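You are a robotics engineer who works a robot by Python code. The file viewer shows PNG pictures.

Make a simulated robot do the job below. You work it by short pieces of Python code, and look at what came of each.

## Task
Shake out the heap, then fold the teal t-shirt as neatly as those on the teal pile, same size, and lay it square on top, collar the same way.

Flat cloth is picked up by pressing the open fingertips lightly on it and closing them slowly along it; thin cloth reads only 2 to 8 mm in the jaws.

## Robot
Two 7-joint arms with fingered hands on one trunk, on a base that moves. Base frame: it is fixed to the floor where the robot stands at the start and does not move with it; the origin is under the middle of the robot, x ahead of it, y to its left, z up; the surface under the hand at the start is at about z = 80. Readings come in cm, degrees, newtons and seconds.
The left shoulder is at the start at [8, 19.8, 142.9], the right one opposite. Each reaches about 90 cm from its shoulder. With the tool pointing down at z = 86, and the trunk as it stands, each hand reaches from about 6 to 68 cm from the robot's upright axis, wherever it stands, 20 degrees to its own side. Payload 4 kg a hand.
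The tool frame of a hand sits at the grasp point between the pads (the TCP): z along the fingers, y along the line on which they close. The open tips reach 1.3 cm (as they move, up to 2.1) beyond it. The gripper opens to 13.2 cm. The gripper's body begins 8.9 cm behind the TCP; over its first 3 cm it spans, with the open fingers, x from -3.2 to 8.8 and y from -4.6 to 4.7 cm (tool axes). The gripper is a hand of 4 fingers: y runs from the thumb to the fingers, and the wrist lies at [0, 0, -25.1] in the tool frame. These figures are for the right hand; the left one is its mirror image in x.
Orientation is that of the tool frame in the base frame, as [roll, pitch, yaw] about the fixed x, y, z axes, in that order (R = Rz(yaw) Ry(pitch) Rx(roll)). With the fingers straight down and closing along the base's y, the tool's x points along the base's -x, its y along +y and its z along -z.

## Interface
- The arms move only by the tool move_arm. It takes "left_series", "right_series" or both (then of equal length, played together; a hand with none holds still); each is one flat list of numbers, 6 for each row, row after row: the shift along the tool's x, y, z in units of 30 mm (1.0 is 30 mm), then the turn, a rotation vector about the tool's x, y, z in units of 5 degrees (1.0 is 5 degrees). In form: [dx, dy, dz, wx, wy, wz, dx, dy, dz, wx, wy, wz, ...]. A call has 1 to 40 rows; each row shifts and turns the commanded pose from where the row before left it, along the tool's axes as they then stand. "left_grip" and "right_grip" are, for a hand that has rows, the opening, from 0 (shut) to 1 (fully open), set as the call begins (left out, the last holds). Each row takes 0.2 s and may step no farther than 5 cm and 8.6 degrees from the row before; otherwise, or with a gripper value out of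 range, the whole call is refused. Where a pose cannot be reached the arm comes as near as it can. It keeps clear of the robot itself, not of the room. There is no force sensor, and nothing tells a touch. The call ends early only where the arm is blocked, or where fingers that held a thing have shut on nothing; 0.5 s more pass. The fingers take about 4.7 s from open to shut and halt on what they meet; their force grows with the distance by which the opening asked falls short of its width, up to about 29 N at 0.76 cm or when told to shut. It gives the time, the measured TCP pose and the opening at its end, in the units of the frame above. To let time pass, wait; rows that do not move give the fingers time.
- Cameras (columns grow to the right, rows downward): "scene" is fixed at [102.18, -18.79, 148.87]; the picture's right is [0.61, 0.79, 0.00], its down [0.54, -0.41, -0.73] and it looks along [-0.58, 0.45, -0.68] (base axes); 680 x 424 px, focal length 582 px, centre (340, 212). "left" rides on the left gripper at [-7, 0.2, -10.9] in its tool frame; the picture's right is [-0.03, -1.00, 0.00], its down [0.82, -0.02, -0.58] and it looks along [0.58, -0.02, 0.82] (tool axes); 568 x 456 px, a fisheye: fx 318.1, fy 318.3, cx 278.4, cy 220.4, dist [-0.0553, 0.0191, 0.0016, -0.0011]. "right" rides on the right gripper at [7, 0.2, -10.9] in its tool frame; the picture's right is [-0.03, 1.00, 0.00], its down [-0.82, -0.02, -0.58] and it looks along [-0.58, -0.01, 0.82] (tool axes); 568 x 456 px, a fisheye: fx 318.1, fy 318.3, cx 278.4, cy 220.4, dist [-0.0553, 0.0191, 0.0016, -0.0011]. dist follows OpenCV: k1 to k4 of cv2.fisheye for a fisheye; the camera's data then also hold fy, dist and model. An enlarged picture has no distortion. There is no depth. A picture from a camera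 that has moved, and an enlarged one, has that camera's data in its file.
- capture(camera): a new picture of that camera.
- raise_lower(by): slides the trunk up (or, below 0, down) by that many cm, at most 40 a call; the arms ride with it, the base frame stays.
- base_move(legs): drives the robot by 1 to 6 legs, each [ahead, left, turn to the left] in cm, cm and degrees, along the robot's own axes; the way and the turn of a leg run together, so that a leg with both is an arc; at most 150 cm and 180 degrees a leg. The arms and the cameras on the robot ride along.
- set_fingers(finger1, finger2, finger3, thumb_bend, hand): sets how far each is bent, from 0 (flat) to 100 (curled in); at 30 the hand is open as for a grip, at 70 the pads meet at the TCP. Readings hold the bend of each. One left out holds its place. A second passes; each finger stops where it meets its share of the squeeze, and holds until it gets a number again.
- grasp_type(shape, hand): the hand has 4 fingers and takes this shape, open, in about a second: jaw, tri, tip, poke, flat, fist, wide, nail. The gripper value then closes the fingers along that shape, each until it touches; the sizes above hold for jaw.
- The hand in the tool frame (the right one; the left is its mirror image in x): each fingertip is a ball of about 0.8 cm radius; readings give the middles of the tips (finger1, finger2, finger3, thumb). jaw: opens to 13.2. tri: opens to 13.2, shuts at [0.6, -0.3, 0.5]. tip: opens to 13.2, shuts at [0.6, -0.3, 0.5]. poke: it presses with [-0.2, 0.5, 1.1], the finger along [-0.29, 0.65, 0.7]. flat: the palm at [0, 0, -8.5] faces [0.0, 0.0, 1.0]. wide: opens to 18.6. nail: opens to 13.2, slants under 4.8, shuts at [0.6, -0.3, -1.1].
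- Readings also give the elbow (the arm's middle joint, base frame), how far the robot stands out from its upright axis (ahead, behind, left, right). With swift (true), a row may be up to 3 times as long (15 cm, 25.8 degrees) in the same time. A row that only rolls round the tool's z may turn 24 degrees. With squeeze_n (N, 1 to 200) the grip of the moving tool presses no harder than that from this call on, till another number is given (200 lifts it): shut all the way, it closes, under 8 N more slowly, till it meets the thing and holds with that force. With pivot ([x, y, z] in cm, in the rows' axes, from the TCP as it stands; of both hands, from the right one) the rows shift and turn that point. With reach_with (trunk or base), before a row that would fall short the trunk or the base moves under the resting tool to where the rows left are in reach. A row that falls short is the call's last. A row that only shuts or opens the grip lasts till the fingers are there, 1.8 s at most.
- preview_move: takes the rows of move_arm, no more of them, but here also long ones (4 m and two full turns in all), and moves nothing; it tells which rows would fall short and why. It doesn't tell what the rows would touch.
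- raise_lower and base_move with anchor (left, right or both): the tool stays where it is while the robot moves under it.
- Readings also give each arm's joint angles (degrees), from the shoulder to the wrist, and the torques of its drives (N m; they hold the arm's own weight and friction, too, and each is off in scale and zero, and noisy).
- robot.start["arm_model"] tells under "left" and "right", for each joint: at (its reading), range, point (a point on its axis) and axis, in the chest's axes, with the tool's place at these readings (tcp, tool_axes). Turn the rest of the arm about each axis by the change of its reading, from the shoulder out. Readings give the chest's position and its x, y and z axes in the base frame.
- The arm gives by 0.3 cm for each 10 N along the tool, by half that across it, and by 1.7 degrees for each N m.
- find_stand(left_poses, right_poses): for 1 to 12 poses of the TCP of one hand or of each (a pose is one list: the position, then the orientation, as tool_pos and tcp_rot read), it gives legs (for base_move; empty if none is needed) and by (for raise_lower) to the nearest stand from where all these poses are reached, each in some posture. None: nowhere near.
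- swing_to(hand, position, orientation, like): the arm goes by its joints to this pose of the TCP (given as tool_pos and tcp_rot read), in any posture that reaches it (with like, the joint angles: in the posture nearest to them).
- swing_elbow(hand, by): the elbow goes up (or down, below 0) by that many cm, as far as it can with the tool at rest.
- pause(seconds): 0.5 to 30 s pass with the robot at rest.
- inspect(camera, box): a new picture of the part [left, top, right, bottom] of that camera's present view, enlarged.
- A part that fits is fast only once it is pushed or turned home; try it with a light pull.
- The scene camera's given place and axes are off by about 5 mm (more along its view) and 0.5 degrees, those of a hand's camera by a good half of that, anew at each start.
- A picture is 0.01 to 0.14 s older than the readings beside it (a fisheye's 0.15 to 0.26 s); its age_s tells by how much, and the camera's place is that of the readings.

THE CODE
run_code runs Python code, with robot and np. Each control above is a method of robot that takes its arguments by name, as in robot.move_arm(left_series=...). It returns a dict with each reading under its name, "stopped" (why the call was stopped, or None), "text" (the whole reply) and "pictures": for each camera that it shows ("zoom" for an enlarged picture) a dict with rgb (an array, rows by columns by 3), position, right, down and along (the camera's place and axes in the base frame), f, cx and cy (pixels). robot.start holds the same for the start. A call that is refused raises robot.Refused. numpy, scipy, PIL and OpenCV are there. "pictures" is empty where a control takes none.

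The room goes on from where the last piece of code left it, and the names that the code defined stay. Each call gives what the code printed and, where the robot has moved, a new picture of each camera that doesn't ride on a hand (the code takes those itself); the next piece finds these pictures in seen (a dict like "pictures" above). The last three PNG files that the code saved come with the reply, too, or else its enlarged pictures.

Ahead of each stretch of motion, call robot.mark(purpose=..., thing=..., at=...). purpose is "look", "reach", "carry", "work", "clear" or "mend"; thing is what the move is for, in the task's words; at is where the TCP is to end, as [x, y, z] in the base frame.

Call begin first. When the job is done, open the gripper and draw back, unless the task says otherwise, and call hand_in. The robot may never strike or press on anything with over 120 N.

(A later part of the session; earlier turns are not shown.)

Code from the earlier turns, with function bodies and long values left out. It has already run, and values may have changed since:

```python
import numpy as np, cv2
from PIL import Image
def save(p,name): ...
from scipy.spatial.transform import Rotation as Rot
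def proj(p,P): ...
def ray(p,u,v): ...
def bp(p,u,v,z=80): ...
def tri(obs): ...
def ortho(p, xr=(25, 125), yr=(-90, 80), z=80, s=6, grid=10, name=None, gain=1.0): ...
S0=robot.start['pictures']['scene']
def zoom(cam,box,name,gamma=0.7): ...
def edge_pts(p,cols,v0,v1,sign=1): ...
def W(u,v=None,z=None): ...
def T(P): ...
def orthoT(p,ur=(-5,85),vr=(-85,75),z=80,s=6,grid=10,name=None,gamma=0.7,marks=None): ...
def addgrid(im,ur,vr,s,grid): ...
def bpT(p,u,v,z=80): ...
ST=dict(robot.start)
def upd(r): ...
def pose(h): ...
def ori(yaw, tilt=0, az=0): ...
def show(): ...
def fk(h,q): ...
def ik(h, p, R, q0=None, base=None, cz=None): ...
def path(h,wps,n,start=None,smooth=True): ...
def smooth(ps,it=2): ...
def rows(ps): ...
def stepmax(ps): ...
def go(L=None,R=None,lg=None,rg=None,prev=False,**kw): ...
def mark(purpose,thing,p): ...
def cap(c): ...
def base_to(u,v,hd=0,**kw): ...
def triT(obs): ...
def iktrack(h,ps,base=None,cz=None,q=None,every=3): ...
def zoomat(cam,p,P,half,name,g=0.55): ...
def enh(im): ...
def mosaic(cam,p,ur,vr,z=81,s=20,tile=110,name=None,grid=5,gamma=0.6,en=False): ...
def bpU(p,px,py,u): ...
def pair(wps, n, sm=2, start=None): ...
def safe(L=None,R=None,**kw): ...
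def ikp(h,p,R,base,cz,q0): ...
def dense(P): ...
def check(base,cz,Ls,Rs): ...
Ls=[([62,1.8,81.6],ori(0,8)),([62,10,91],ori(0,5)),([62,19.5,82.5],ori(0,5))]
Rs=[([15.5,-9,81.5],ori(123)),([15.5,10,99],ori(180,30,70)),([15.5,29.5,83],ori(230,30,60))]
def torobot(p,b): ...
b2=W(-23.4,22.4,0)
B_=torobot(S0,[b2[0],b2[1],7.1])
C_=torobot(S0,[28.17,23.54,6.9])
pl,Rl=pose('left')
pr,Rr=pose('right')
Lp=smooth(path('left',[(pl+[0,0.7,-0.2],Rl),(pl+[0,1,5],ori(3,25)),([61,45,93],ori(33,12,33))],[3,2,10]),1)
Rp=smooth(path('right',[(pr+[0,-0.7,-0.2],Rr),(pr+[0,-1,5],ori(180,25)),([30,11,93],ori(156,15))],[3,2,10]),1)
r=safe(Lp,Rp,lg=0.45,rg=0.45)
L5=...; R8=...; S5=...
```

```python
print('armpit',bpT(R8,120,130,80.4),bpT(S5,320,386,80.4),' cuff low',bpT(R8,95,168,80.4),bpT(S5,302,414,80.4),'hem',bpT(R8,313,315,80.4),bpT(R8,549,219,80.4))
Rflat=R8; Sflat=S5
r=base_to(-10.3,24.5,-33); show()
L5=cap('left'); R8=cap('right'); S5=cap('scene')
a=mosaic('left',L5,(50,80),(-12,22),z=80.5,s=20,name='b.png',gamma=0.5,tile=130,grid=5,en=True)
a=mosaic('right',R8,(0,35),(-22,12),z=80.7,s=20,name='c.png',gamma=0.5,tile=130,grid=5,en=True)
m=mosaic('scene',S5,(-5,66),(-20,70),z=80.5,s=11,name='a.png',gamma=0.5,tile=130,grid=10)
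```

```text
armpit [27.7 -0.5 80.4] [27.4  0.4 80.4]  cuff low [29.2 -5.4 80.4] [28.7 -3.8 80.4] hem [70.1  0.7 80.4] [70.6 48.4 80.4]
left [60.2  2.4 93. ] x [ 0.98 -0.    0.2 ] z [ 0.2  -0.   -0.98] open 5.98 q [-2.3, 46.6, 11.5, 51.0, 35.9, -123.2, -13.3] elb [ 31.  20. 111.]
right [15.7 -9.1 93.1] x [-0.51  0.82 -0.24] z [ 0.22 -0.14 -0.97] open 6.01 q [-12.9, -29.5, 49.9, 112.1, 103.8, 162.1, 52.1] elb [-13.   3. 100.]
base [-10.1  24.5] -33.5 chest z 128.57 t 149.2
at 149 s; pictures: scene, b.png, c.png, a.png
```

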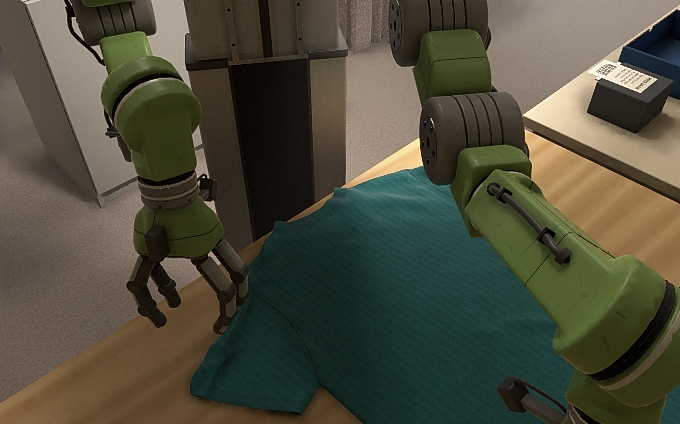

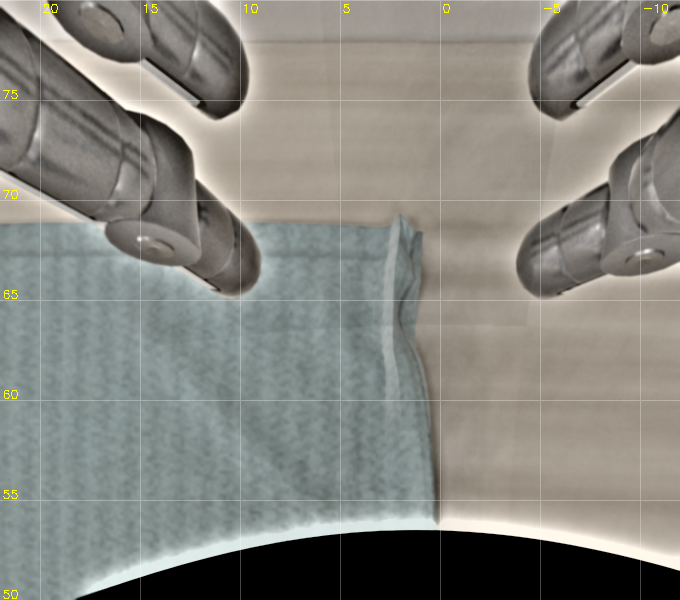

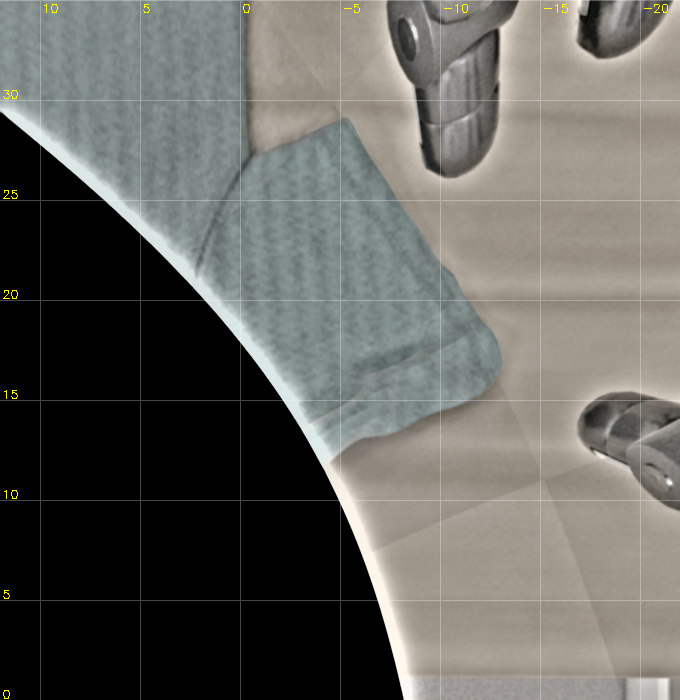

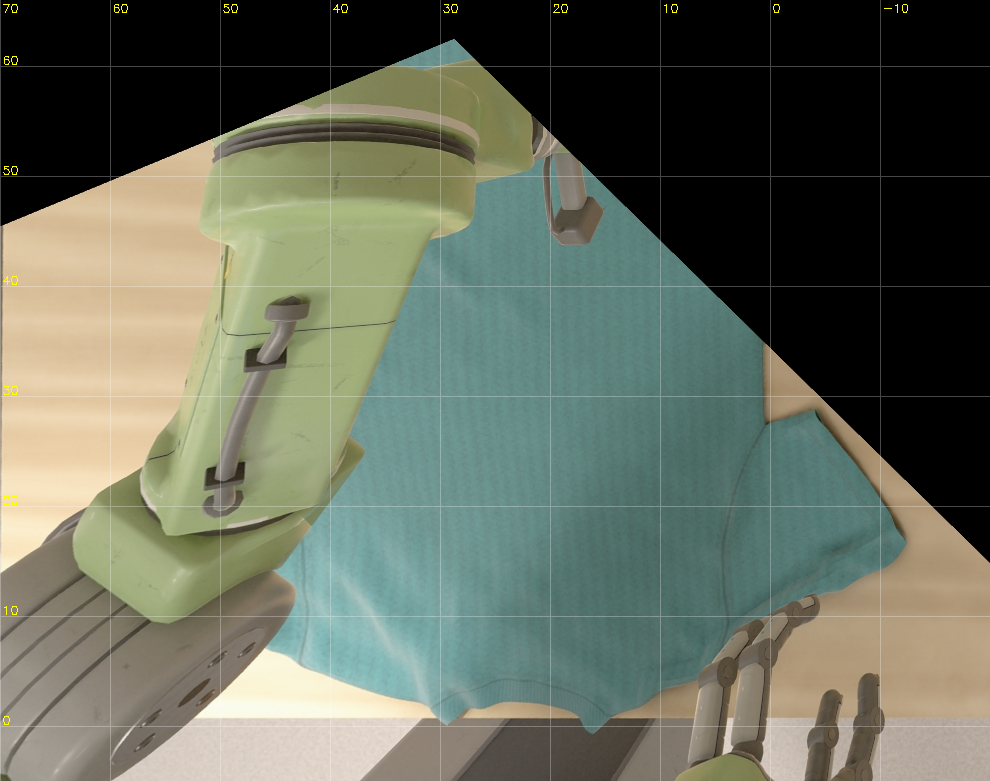

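```python
mark('reach','right sleeve and hem corner of the teal t-shirt',[15.8,-9.1,81.4])
Lp=smooth(path('left',[([61.5,1.9,85],ori(0,11)),([61.5,1.9,81.75],ori(0,11))],[4,3]),1)
Rp=smooth(path('right',[([15.8,-9.1,85],ori(117)),([15.8,-9.1,81.4],ori(117))],[4,3]),1)
r=safe(Lp,Rp,lg=0.27,rg=0.27); show(); print(ST['left_tool_pos'],ST['right_tool_pos'])
if r:
    L5=cap('left'); R8=cap('right'); save(L5,'b.png'); save(R8,'c.png')
```

```text
left [61.5  2.  81.9] x [0.98 0.   0.2 ] z [ 0.2   0.   -0.98] open 3.54 q [-1.9, 57.7, -5.7, 34.8, 20.8, -92.6, -26.1] elb [ 32.  20. 112.]
right [15.8 -9.1 81.6] x [-0.46  0.89  0.  ] z [ 0.  0. -1.] open 3.59 q [-10.3, -25.8, 48.9, 87.8, 123.6, 143.4, 73.3] elb [-12.   3.  99.]
base [-10.1  24.5] -33.5 chest z 128.41 t 151.0
[102.13, 9.33, 81.89] [58.08, -7.13, 81.55]
at 151 s; pictures: scene, b.png, c.png
```

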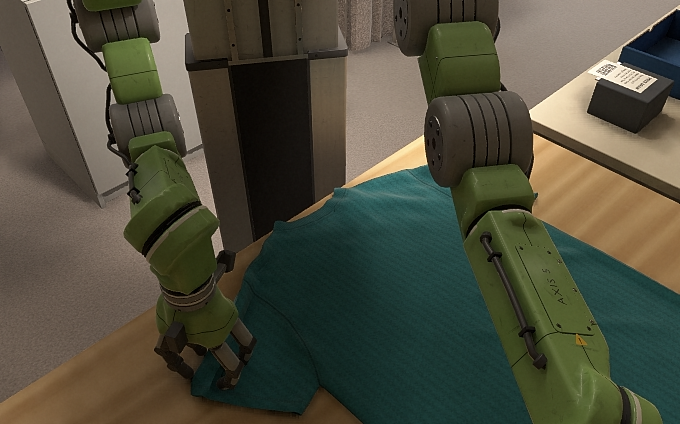

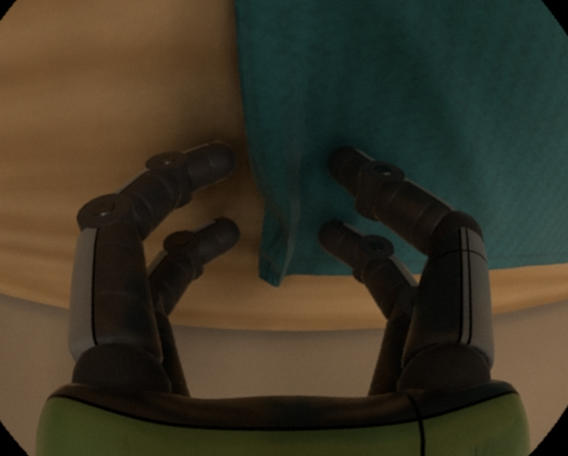

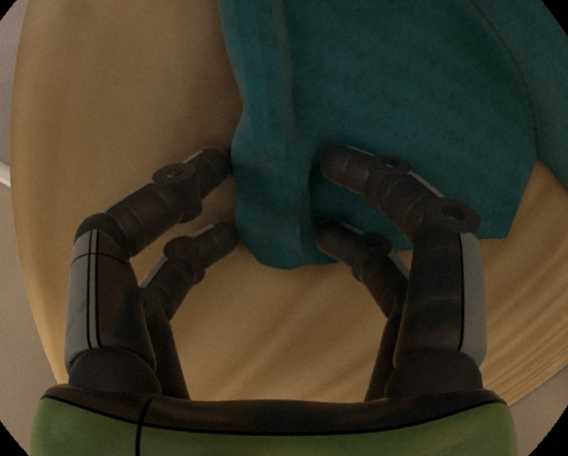

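```python
r=go(L=path('left',[(None,None)],[1]),R=path('right',[(None,None)],[1]),lg=0,rg=0)
L5=cap('left'); R8=cap('right'); save(L5,'b.png'); save(R8,'c.png')
def arc(h,p1,H,Rf,n):
    p0,R0_=pose(h); out=[(p0,R0_)]; p1=np.array(p1,float)
    for i in range(1,n+1):
        s=i/n; th=np.pi*s; w=(1-np.cos(th))/2
        w=0.75*w+0.25*s
        p=p0+(p1-p0)*w; p[2]=p0[2]+(p1[2]-p0[2])*s+H*np.sin(th)
        out.append((p,Rf(s)))
    return out
n=18
Lp=arc('left',[62,16,83.2],5.5,lambda s:ori(0,11-4*s),n)
Rp=arc('right',[16.3,25.5,83.8],13.5,lambda s:ori(117+120*s,30*np.sin(min(s*2.2,1)*np.pi/2)-6*s,20+40*s),n)
r=go(L=Lp,R=Rp,prev=True)
```

```text
[(18, np.float64(1.13), np.float64(0.22)), (18, np.float64(2.77), np.float64(8.43))]
every row is in reach
left fingertips at the last pose, as now bent (base frame): [[99.3, 22.4, 82.3], [102.9, 22.7, 82.8], [102.7, 23.9, 82.8], [99.1, 23.9, 82.3]]
right fingertips at the last pose, as now bent (base frame): [[52.6, 26.5, 82.3], [54.3, 29.4, 83.6], [55.7, 28.7, 83.6], [54.0, 25.9, 82.2]]
at 155 s; pictures: scene, b.png, c.png
```

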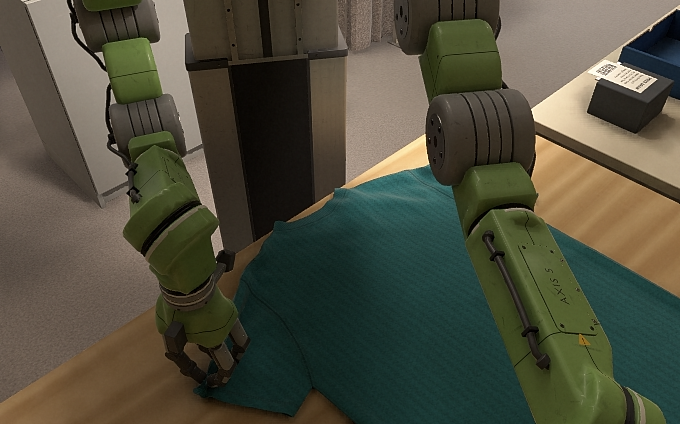

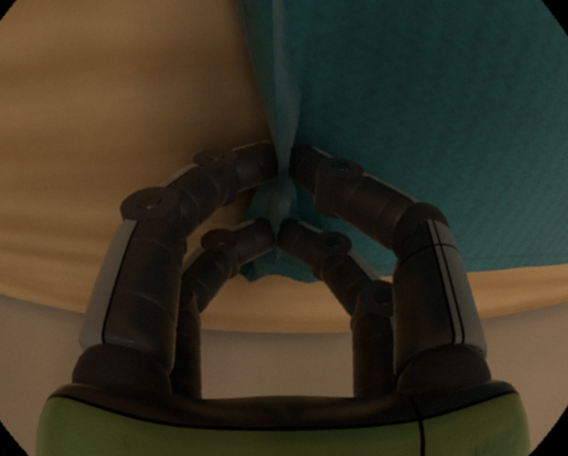

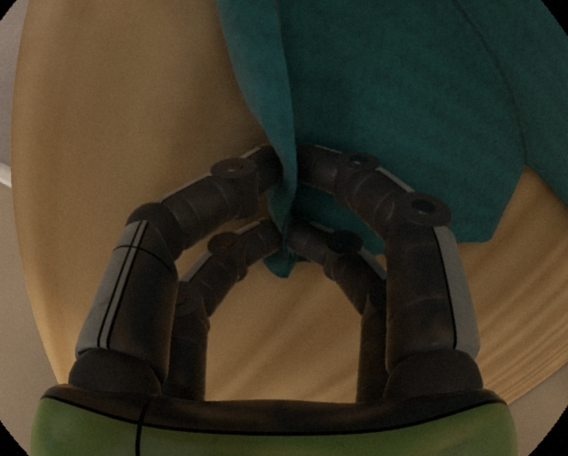

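```python
check((-10.1,24.5,-33.5),128.4,Lp[::3],Rp[::3])
mark('work','fold the right side of the teal t-shirt',[16.3,25.5,83.8])
r=safe(Lp,Rp); show(); print(ST['left_joint torques'],ST['right_joint torques'])
if r:
    L5=cap('left'); R8=cap('right'); S5=cap('scene'); save(L5,'b.png'); save(R8,'c.png')
    m=mosaic('scene',S5,(-5,66),(-10,60),z=80.7,s=12,name='a.png',gamma=0.5,tile=130,grid=5)
```

```text
L [ -2.  58.   8.  12.  17. -82. -30.] 0.0  R [-10. -18.  36.  96. 117. 151.  67.] 0.0  gap 33.4 elbow z 116 98
  L [ -0.  51.  26.   4.  19. -87. -30.] 0.0  R [ -6. -23.  37. 113. 123. 160.  42.] 0.0  gap 36.4 elbow z 118 98
  L [  2.  42.  36.  11.  24. -97. -28.] 0.0  R [-10. -29.  41. 122. 131. 162.  31.] 0.0  gap 33.0 elbow z 116 98
  L [   5.   35.   37.   24.   30. -108.  -27.] 0.0  R [-26. -29.  42. 126. 130. 162.  27.] 0.0  gap 26.2 elbow z 113 98
  L [   8.   32.   36.   32.   33. -112.  -28.] 0.0  R [-44. -23.  35. 126. 131. 154.  29.] 0.0  gap 20.9 elbow z 111 97
  L [  10.   30.   35.   33.   33. -111.  -31.] 0.0  R [-56. -23.  34. 117. 144. 134.  32.] 0.0  gap 18.1 elbow z 110 97
  L [  12.   29.   35.   30.   31. -106.  -35.] 0.0  R [-60. -24.  34. 105. 154. 116.  25.] 0.0  gap 18.1 elbow z 110 97
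left [62.  15.9 83. ] x [0.99 0.   0.13] z [ 0.13  0.   -0.99] open 0.0 q [11.3, 37.0, 8.0, 56.2, 35.8, -115.7, -29.7] elb [ 30.  27. 106.]
right [16.3 25.6 83.5] x [-0.51 -0.76 -0.4 ] z [ 0.2   0.35 -0.92] open 0.0 q [-60.9, -29.1, 41.8, 99.8, 155.7, 112.6, 26.6] elb [-15.   3.  98.]
base [-10.1  24.5] -33.5 chest z 128.51 t 159.5
[0.17, 24.44, 9.73, 8.62, -0.2, -0.16, 0.08] [-0.13, 4.78, 8.19, 6.6, 0.17, -0.12, -0.06]
at 160 s; pictures: scene, b.png, c.png, a.png
```

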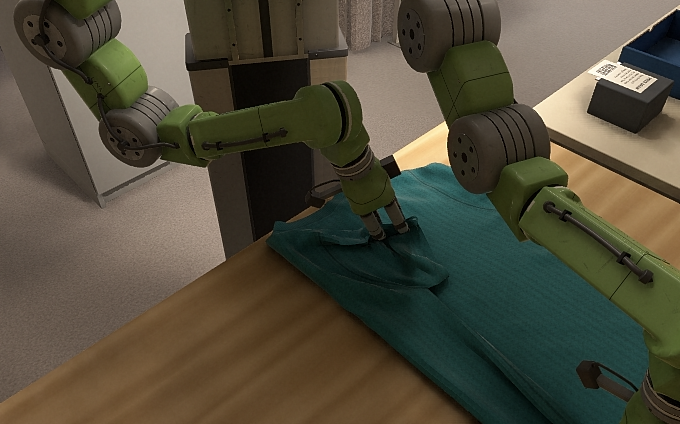

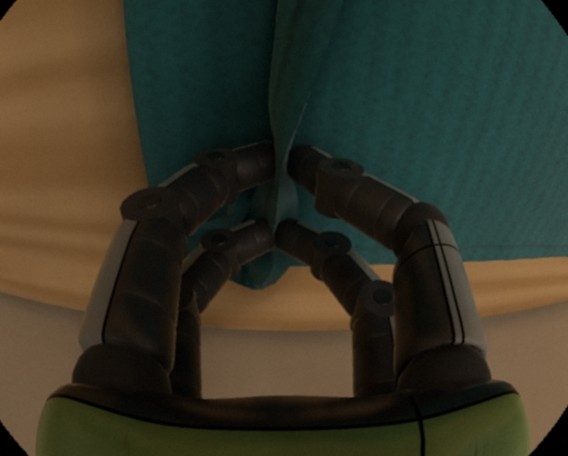

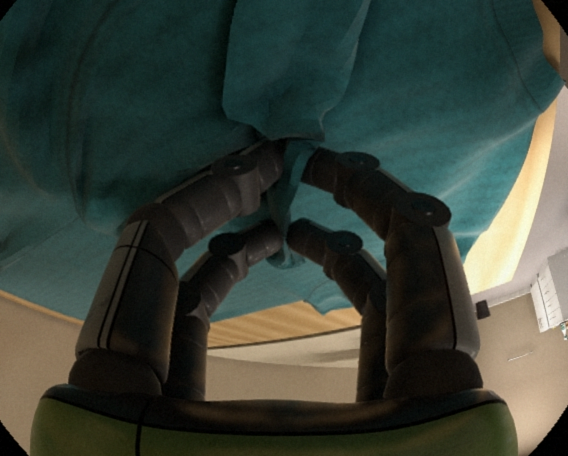

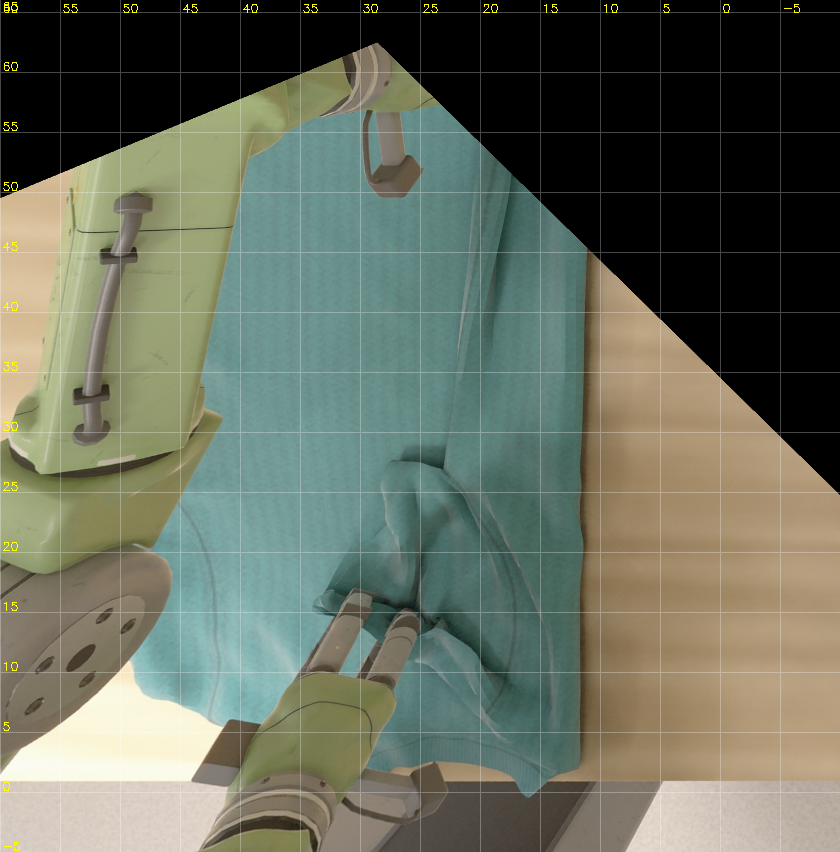

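```python
for uv in [(124,5),(128,70),(137,130),(147,182),(232,280),(262,288),(290,266),(500,260)]: print(uv,bpT(L5,*uv,80.6),bpT(L5,*uv,81.3))
Za=zoom('left',[100,120,330,330],'b.png',0.5)
Zb=zoom('scene',[255,195,475,345],'a.png',0.5)
for n in 'ab': Image.fromarray(enh(np.array(Image.open(n+'.png')))).save(n+'.png')
```

```text
(124, 5) [53.6  9.5 80.6] [53.6  9.9 81.3]
(128, 70) [56.6  9.4 80.6] [56.4  9.7 81.3]
(137, 130) [59.5  9.3 80.6] [59.2  9.6 81.3]
(147, 182) [62.5  9.2 80.6] [62.   9.5 81.3]
(232, 280) [70.3 13.  80.6] [69.3 13.2 81.3]
(262, 288) [71.1 15.  80.6] [70.1 15.  81.3]
(290, 266) [68.7 16.7 80.6] [67.8 16.6 81.3]
(500, 260) [68.5 32.9 80.6] [67.6 31.9 81.3]
at 160 s; pictures: a.png, b.png
```

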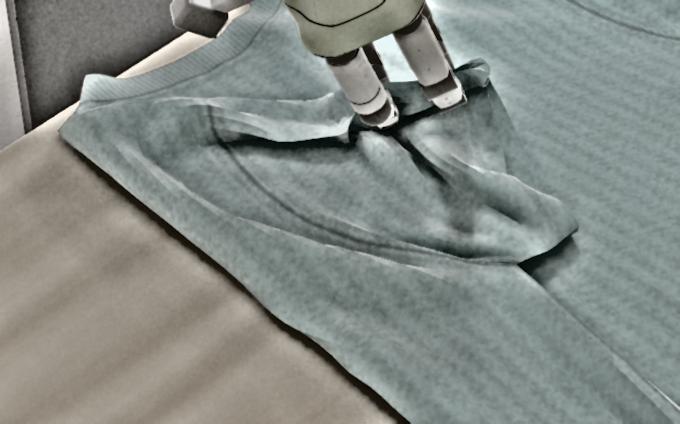

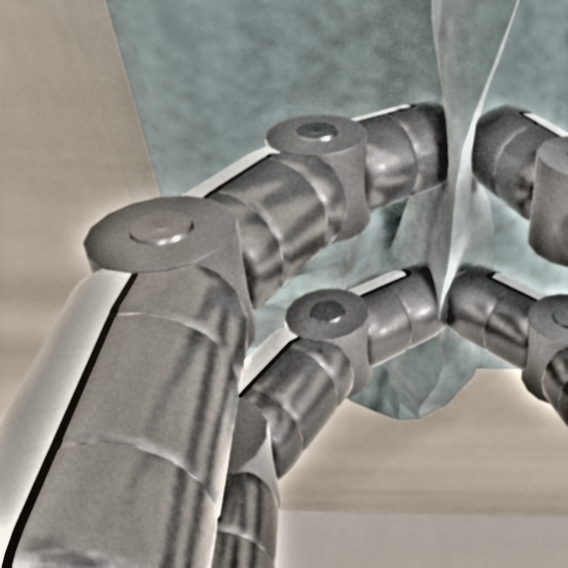

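```python
Lp=path('left',[([61.7,18.2,82.5],ori(0,5))],[5])
Rp=path('right',[([18.2,27.5,83.1],ori(237,18,60))],[5])
r=safe(Lp,Rp); show()
if r:
    L5=cap('left'); R8=cap('right'); S5=cap('scene'); save(L5,'b.png'); save(R8,'c.png')
    m=mosaic('scene',S5,(-5,66),(-10,60),z=80.7,s=12,name='a.png',gamma=0.5,tile=130,grid=5)
```

```text
left [61.8 18.2 82.6] x [1.   0.   0.09] z [ 0.09  0.01 -1.  ] open 0.0 q [13.7, 36.7, 8.3, 55.5, 37.7, -118.1, -30.8] elb [ 31.  28. 106.]
right [18.2 27.4 83.1] x [-0.52 -0.8  -0.31] z [ 0.16  0.27 -0.95] open 0.0 q [-64.5, -21.6, 43.3, 90.8, 148.6, 118.3, 26.3] elb [-11.   5.  99.]
base [-10.1  24.5] -33.5 chest z 128.51 t 161.6
at 162 s; pictures: scene, b.png, c.png, a.png
```

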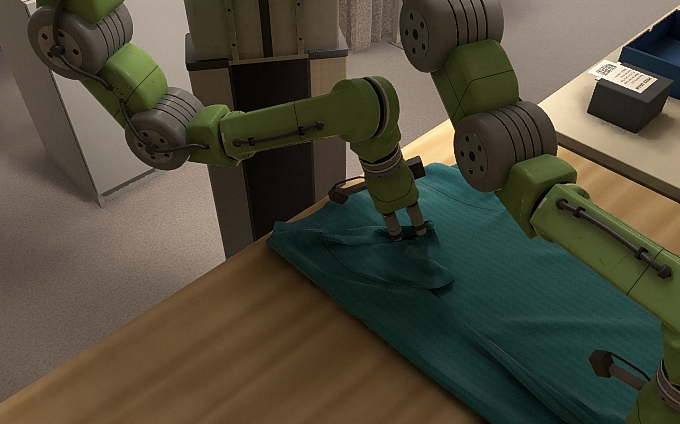

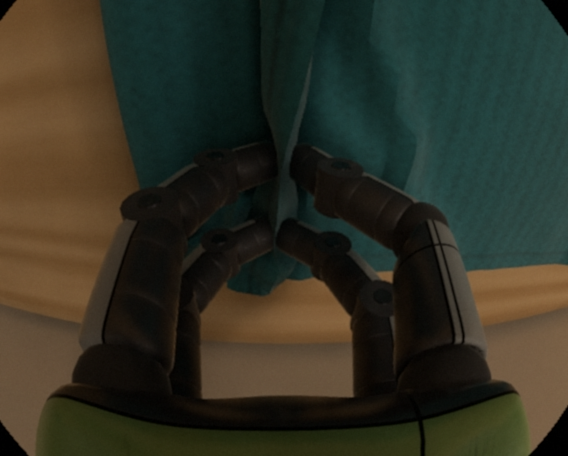

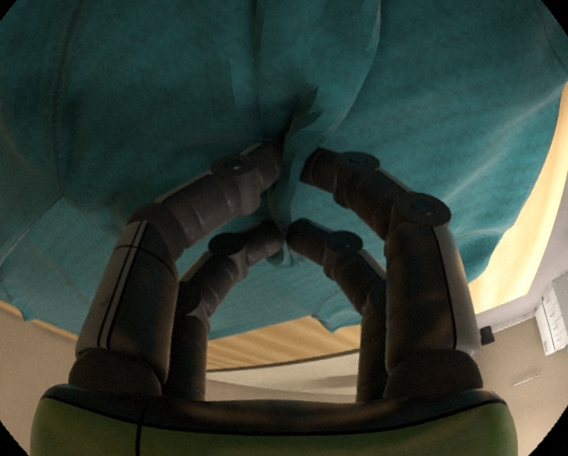

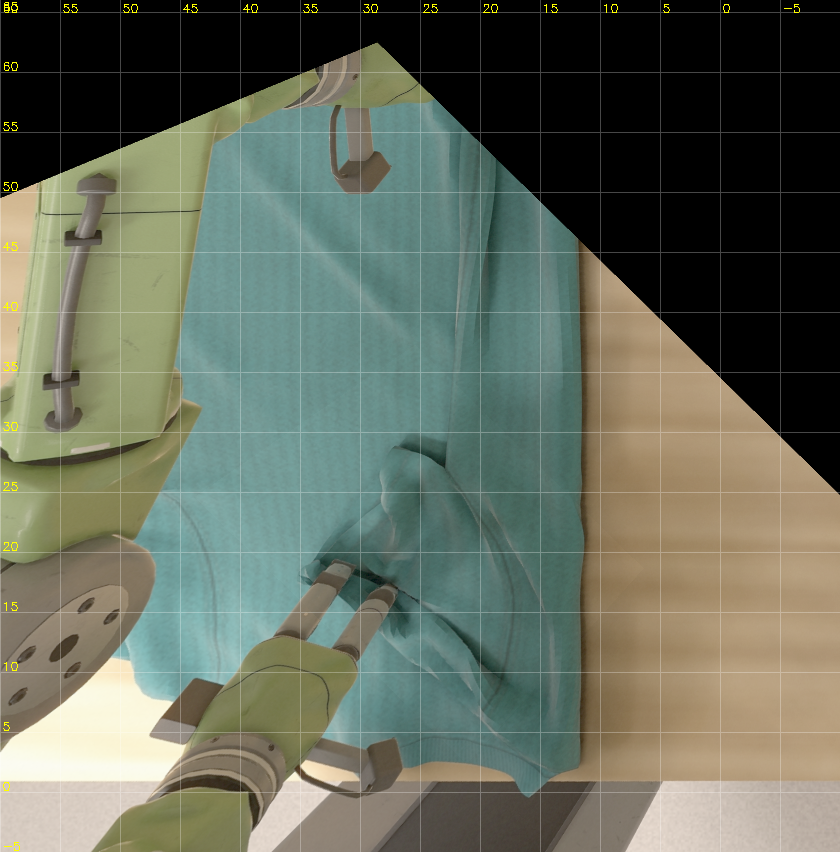

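```python
mark('clear','right flap of the teal t-shirt',[22,17,93])
pl,Rl=pose('left'); pr,Rr=pose('right')
Lp=smooth(path('left',[(pl+[0,1.2,0.5],Rl),(pl+[0,1.8,4.5],Rl),([53,19,95],ori(0,12))],[3,2,5]),1)
Rp=smooth(path('right',[(pr+[0,0,0.3],Rr),(pr+[0,-0.5,4.5],Rr),([22,15,92],ori(205,22,40))],[3,2,5]),1)
r=safe(Lp,Rp,lg=0.45,rg=0.45); show()
if r:
    L5=cap('left'); R8=cap('right'); S5=cap('scene'); save(R8,'c.png')
    a=mosaic('left',L5,(45,80),(0,40),z=80.8,s=20,name='b.png',gamma=0.5,tile=130,grid=5,en=True)
    m=mosaic('scene',S5,(-5,66),(-10,60),z=80.7,s=12,name='a.png',gamma=0.5,tile=130,grid=5)
```

```text
left [53. 19. 95.] x [ 0.98 -0.    0.21] z [ 0.21 -0.01 -0.98] open 6.05 q [10.0, 6.6, 44.1, 76.7, 62.7, -156.6, -1.8] elb [ 23.  30. 104.]
right [22.1 15.  92. ] x [-0.85 -0.38 -0.36] z [ 0.28  0.24 -0.93] open 5.94 q [-43.7, -27.8, 54.1, 100.1, 140.1, 136.3, 29.2] elb [-11.   4. 100.]
base [-10.1  24.5] -33.5 chest z 128.51 t 164.3
at 164 s; pictures: scene, c.png, b.png, a.png
```

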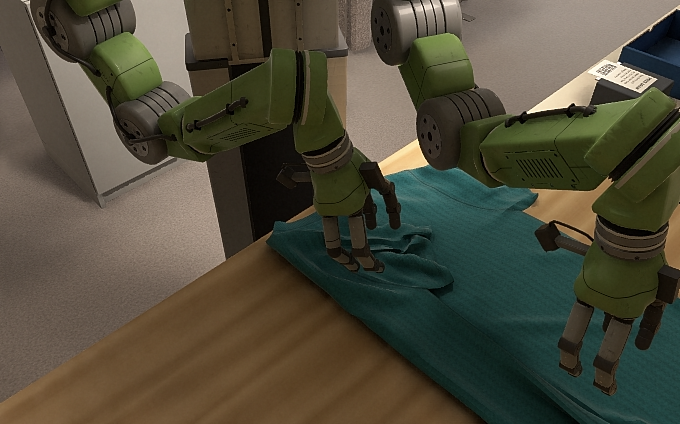

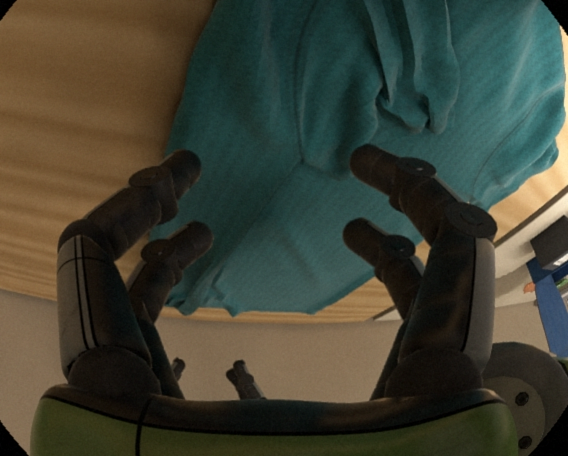

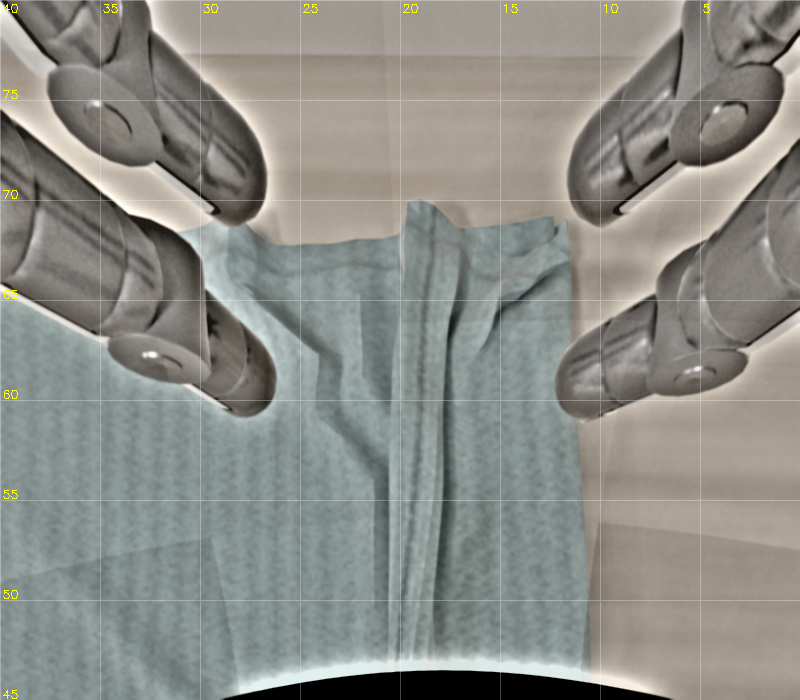

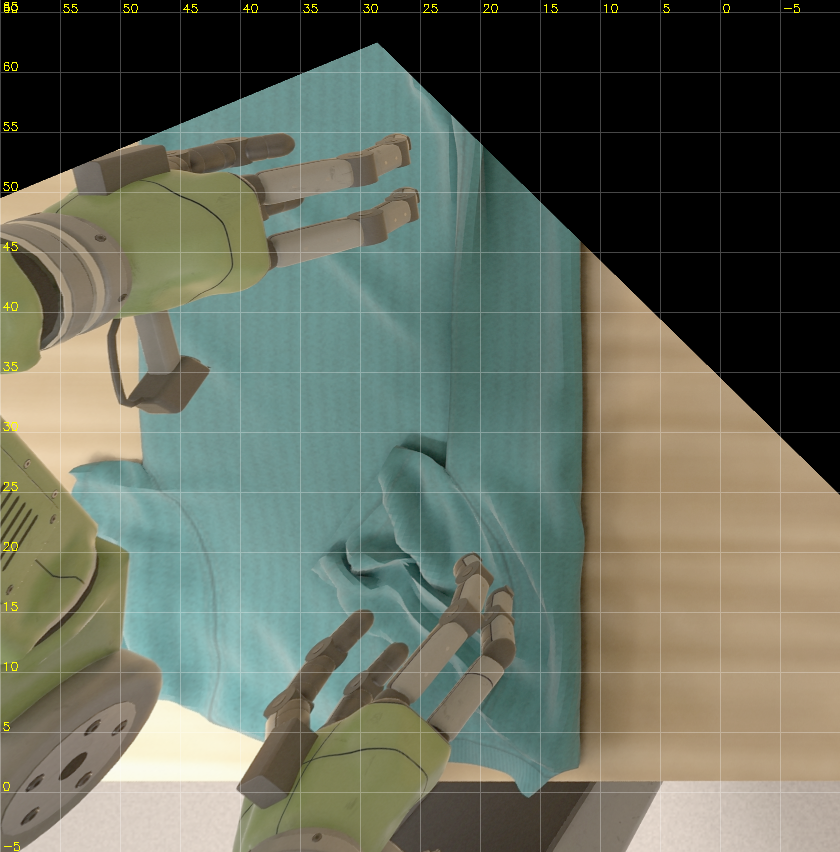

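```python
mark('reach','left sleeve and hem corner of the teal t-shirt',[37,-31,95])
Rp=smooth(path('right',[([27,-8,93],ori(160,18,-15)),([37,-31,95],ori(113.5,12,-66.5))],[7,7]),2)
Lp=smooth(path('left',[([42,17,94],ori(0,14)),([28,14,92],ori(0,14,-10))],[7,7]),2)
r=safe(Lp,Rp,rg=0.6,lg=0.5); show()
if r:
    L5=cap('left'); R8=cap('right'); S5=cap('scene'); save(R8,'c.png')
    Zb=zoom('scene',[255,170,495,345],'a.png',0.5)
    a=mosaic('right',R8,(18,68),(-80,-32),z=85,s=16,name='b.png',gamma=0.5,tile=130,grid=5)
    RP1=R8
```

```text
left [28.  14.  91.8] x [0.97 0.01 0.24] z [ 0.24 -0.04 -0.97] open 6.58 q [-22.9, -40.2, 62.1, 102.8, 53.1, -152.9, 25.2] elb [  7.  38. 102.]
right [ 37.2 -30.9  95.2] x [-0.39  0.89 -0.21] z [ 0.09 -0.19 -0.98] open 7.85 q [-2.3, 39.9, 24.2, 47.6, 128.3, 126.4, 78.5] elb [  9. -11. 112.]
base [-10.1  24.5] -33.5 chest z 128.93 t 168.4
at 168 s; pictures: scene, c.png, a.png, b.png
```

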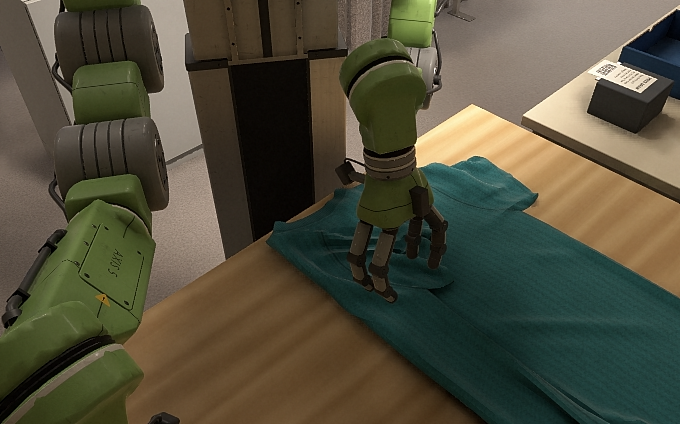

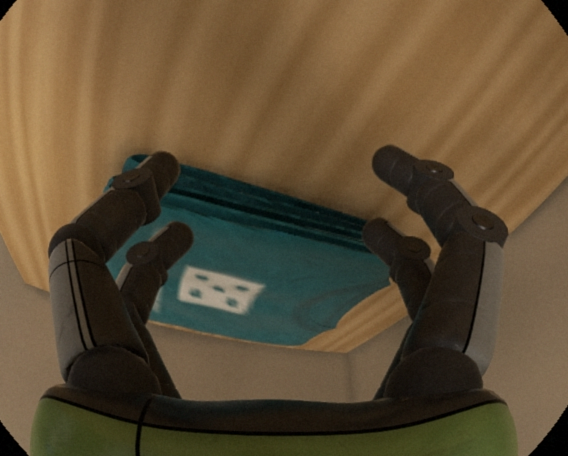

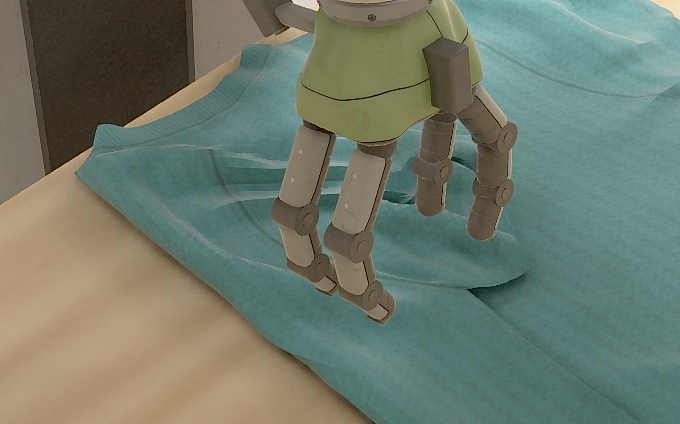

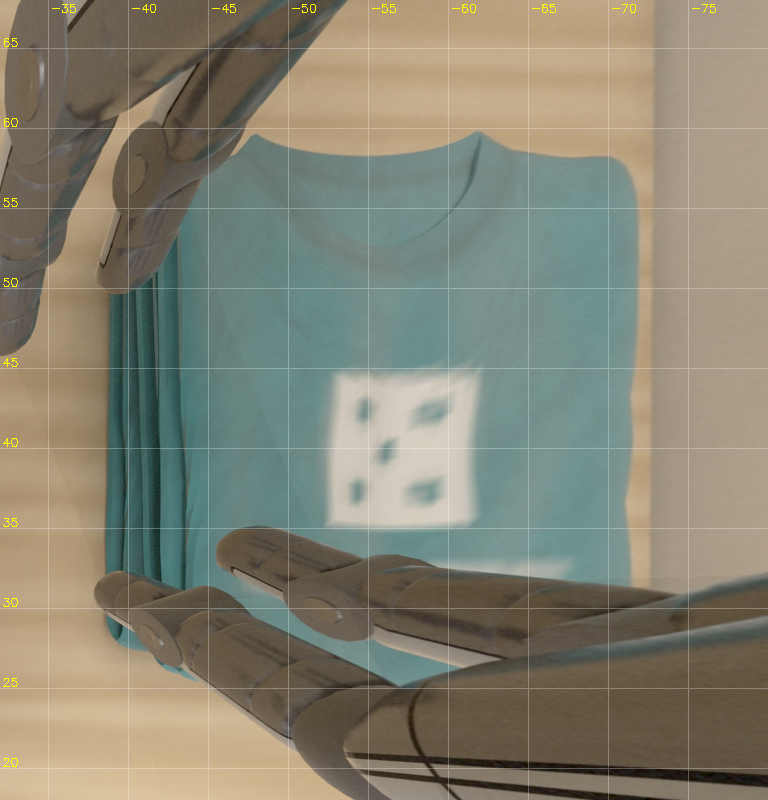

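```python
ZP3=zoom('right',[110,140,400,360],'c.png',0.6)
r=base_to(-10.1,24.0,33); show()
L5=cap('left'); R8=cap('right'); S5=cap('scene')
a=mosaic('right',R8,(48,80),(25,60),z=80.5,s=20,name='b.png',gamma=0.5,tile=130,grid=5,en=True)
a=mosaic('left',L5,(0,35),(38,70),z=80.9,s=20,name='c.png',gamma=0.5,tile=130,grid=5,en=True)
m=mosaic('scene',S5,(-5,66),(0,70),z=80.7,s=12,name='a.png',gamma=0.5,tile=130,grid=5)
```

```text
left [14.3 55.2 91.8] x [0.37 0.9  0.24] z [ 0.13  0.2  -0.97] open 6.58 q [-22.9, -40.2, 62.1, 102.9, 53.1, -152.9, 25.2] elb [-16.  45. 102.]
right [59.1 46.3 95.3] x [-0.98 -0.02 -0.21] z [ 0.21  0.   -0.98] open 7.85 q [-2.4, 40.0, 24.3, 47.5, 128.0, 126.6, 78.4] elb [ 30.  28. 112.]
base [-9.9 24.1] 34.1 chest z 128.93 t 171.6
at 172 s; pictures: scene, b.png, c.png, a.png
```

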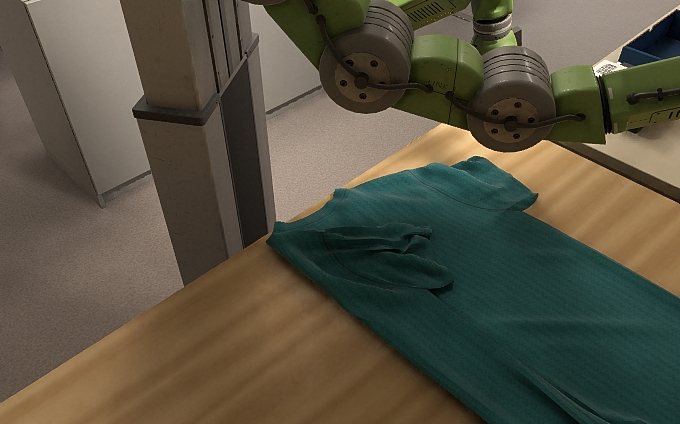

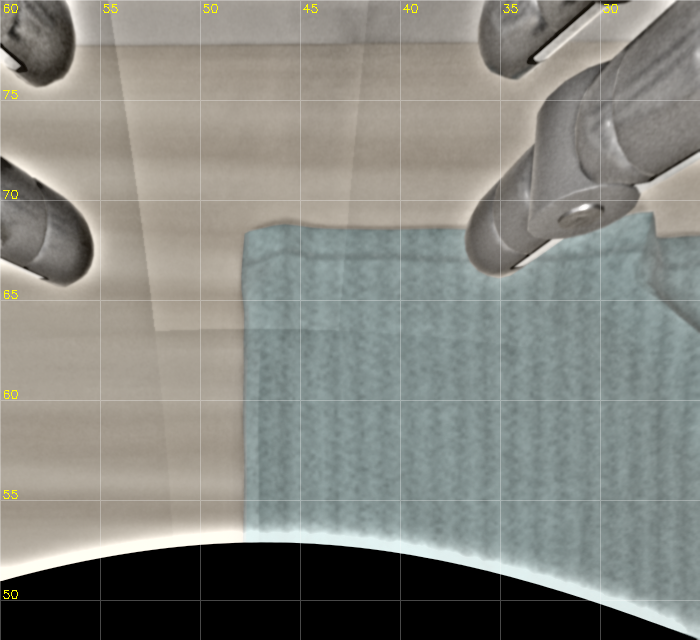

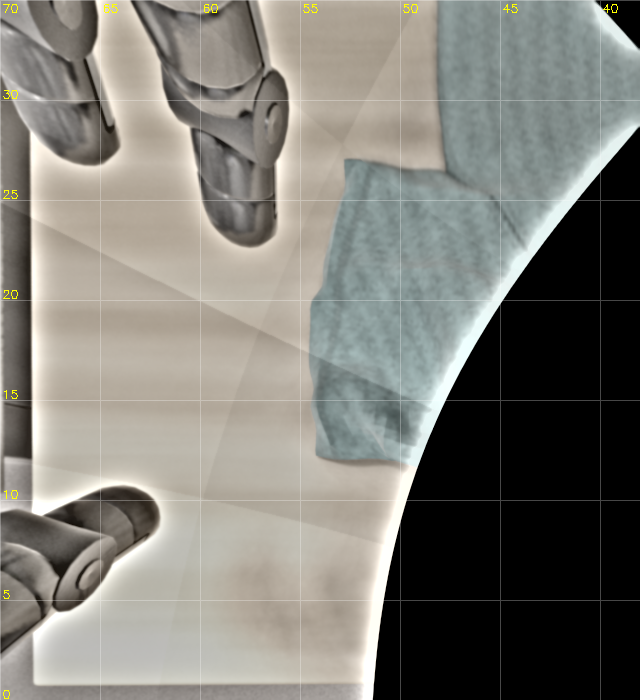

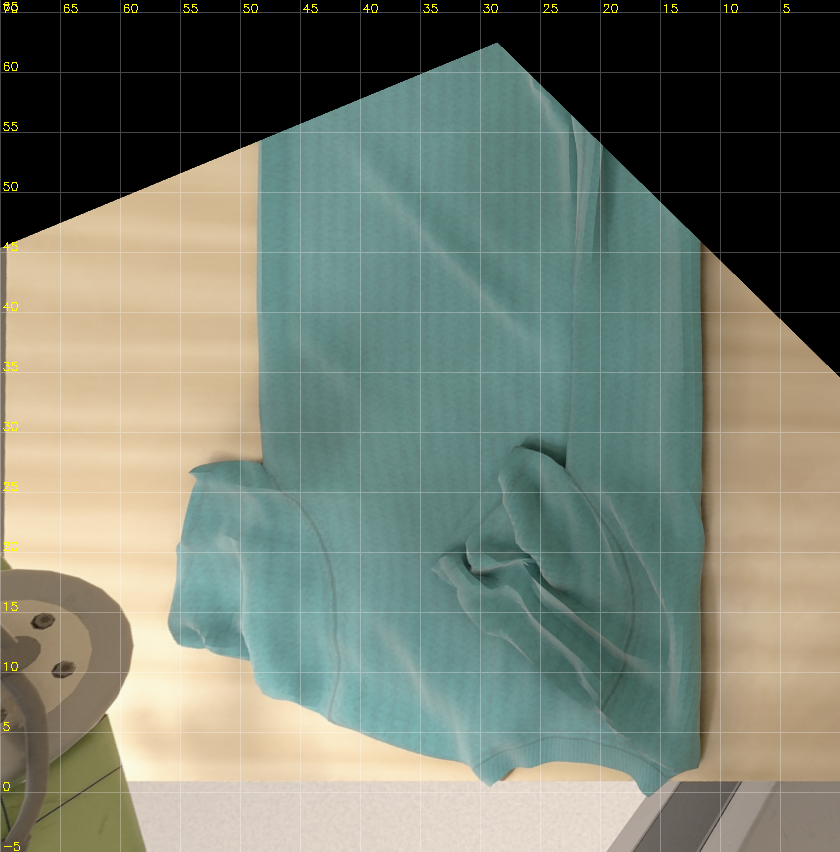

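```python
mark('reach','left sleeve and hem corner of the teal t-shirt',[13.4,51.6,81.4])
Lp=smooth(path('left',[([13.4,51.7,85.5],ori(84)),([13.4,51.7,81.45],ori(84))],[4,3]),1)
Rp=smooth(path('right',[([62,46.3,85],ori(180,11)),([62,46.3,81.75],ori(180,11))],[4,3]),1)
r=safe(Lp,Rp,lg=0.27,rg=0.27); show(); print(ST['left_tool_pos'],ST['right_tool_pos'],ST['left_joint torques'])
if r:
    L5=cap('left'); R8=cap('right'); save(L5,'b.png'); save(R8,'c.png')
```

```text
left [13.4 51.6 81.6] x [0.11 0.99 0.  ] z [ 0. -0. -1.] open 3.56 q [-20.5, -41.2, 61.7, 85.5, 49.9, -134.2, 30.2] elb [-16.  44. 102.]
right [62.1 46.2 81.9] x [-0.98  0.   -0.19] z [ 0.19  0.   -0.98] open 3.61 q [-0.4, 58.5, -2.6, 27.7, 147.7, 88.8, 99.6] elb [ 33.  29. 114.]
base [-9.9 24.1] 34.1 chest z 128.87 t 173.4
[48.45, 52.84, 81.56] [97.41, 53.3, 81.89] [0.79, 3.37, 6.44, 7.14, 0.11, -0.04, 0.02]
at 173 s; pictures: scene, b.png, c.png
```

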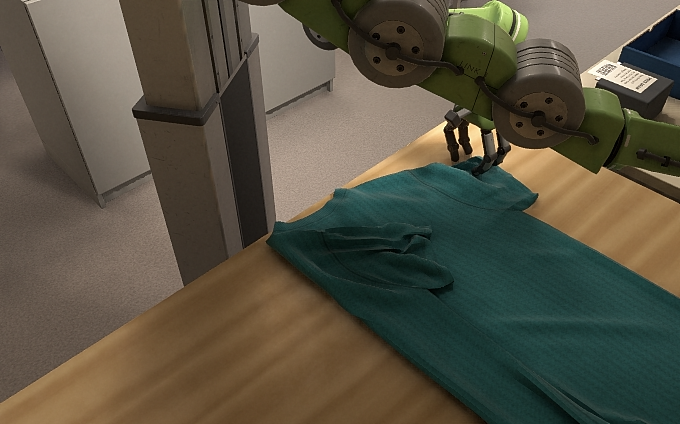

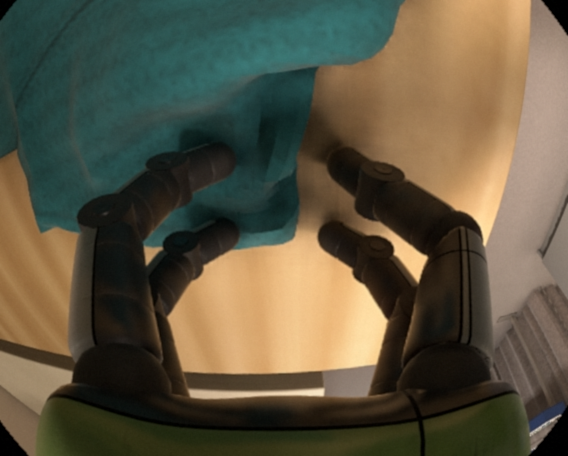

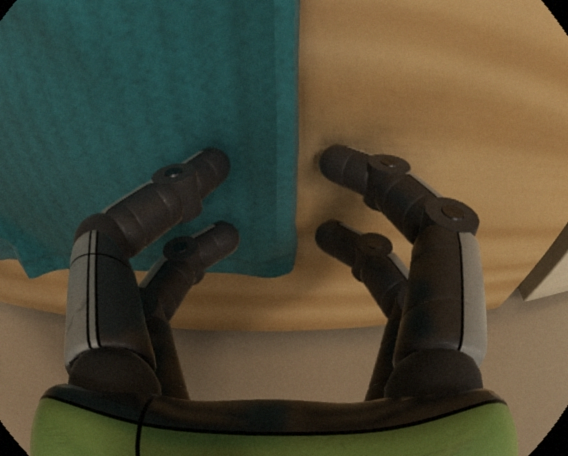

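```python
r=go(L=path('left',[(None,None)],[1]),R=path('right',[(None,None)],[1]),lg=0,rg=0)
L5=cap('left'); R8=cap('right'); save(L5,'b.png'); save(R8,'c.png')
n=22
Rp=arc('right',[62,31.6,83.4],5.3,lambda s:ori(180,11-4*s),n)
Lp=arc('left',[18,23.3,85.5],13.0,lambda s:ori(84-136*s,30*np.sin(min(s*2.2,1)*np.pi/2)-6*s,-20-40*s),n)
Lp=[(p+[2.3*np.sin(np.pi*i/n),2.0*np.sin(np.pi*min(i/n*2,1)),0],R) for i,(p,R) in enumerate(Lp)]
print(np.round([p for p,_ in Lp[::2]],1).tolist())
r=go(L=Lp,R=Rp,prev=True)
check((-9.9,24.1,34.1),128.9,Lp[::3],Rp[::3])
```

```text
[[13.5, 51.6, 81.6], [14.3, 51.6, 85.6], [15.2, 50.4, 89.4], [16.1, 48.0, 92.5], [17.0, 44.3, 94.9], [17.7, 39.8, 96.3], [18.3, 35.6, 96.6], [18.7, 32.1, 95.9], [18.8, 28.9, 94.3], [18.8, 26.3, 91.8], [18.5, 24.4, 88.8], [18.0, 23.3, 85.5]]
[(22, np.float64(2.44), np.float64(7.53)), (22, np.float64(0.96), np.float64(0.21))]
every row is in reach
left fingertips at the last pose, as now bent (base frame): [[54.5, 25.5, 84.2], [57.0, 23.3, 85.6], [58.1, 24.4, 85.5], [55.7, 26.6, 84.0]]
right fingertips at the last pose, as now bent (base frame): [[97.2, 39.2, 82.6], [100.7, 39.6, 82.9], [100.8, 38.7, 82.9], [97.4, 37.6, 82.6]]
  L [ -20.  -27.   38.  102.   60. -148.   40.] 0.0  R [ -0.  59.   7.  13. 150.  82. 103.] 0.0  gap 31.2 elbow z 98 117
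  L [ -14.  -27.   36.  115.   74. -153.   25.] 0.0  R [  1.  52.  23.   4. 149.  84. 101.] 0.0  gap 34.0 elbow z 98 118
  L [ -14.  -27.   36.  123.   87. -157.   16.] 0.0  R [  2.  45.  35.   4. 148.  91.  96.] 0.0  gap 33.1 elbow z 98 118
  L [ -24.  -24.   35.  127.   92. -159.   11.] 0.0  R [  4.  37.  37.  19. 143. 103.  88.] 0.0  gap 27.4 elbow z 98 114
  L [ -38.  -20.   35.  125.   90. -162.    7.] 0.0  R [  7.  33.  36.  29. 140. 110.  81.] 0.0  gap 21.6 elbow z 98 112
  L [ -48.  -17.   34.  121.   79. -153.  -12.] 0.0  R [ 10.  30.  36.  35. 140. 113.  77.] 0.0  gap 18.1 elbow z 98 111
  L [ -55.  -18.   33.  114.   66. -138.  -37.] 0.0  R [ 12.  28.  35.  36. 140. 112.  75.] 0.0  gap 16.5 elbow z 98 110
  L [ -58.  -20.   34.  107.   57. -124.  -63.] 0.0  R [ 13.  27.  35.  35. 142. 109.  76.] 0.0  gap 16.6 elbow z 98 109
at 176 s; pictures: scene, b.png, c.png
```

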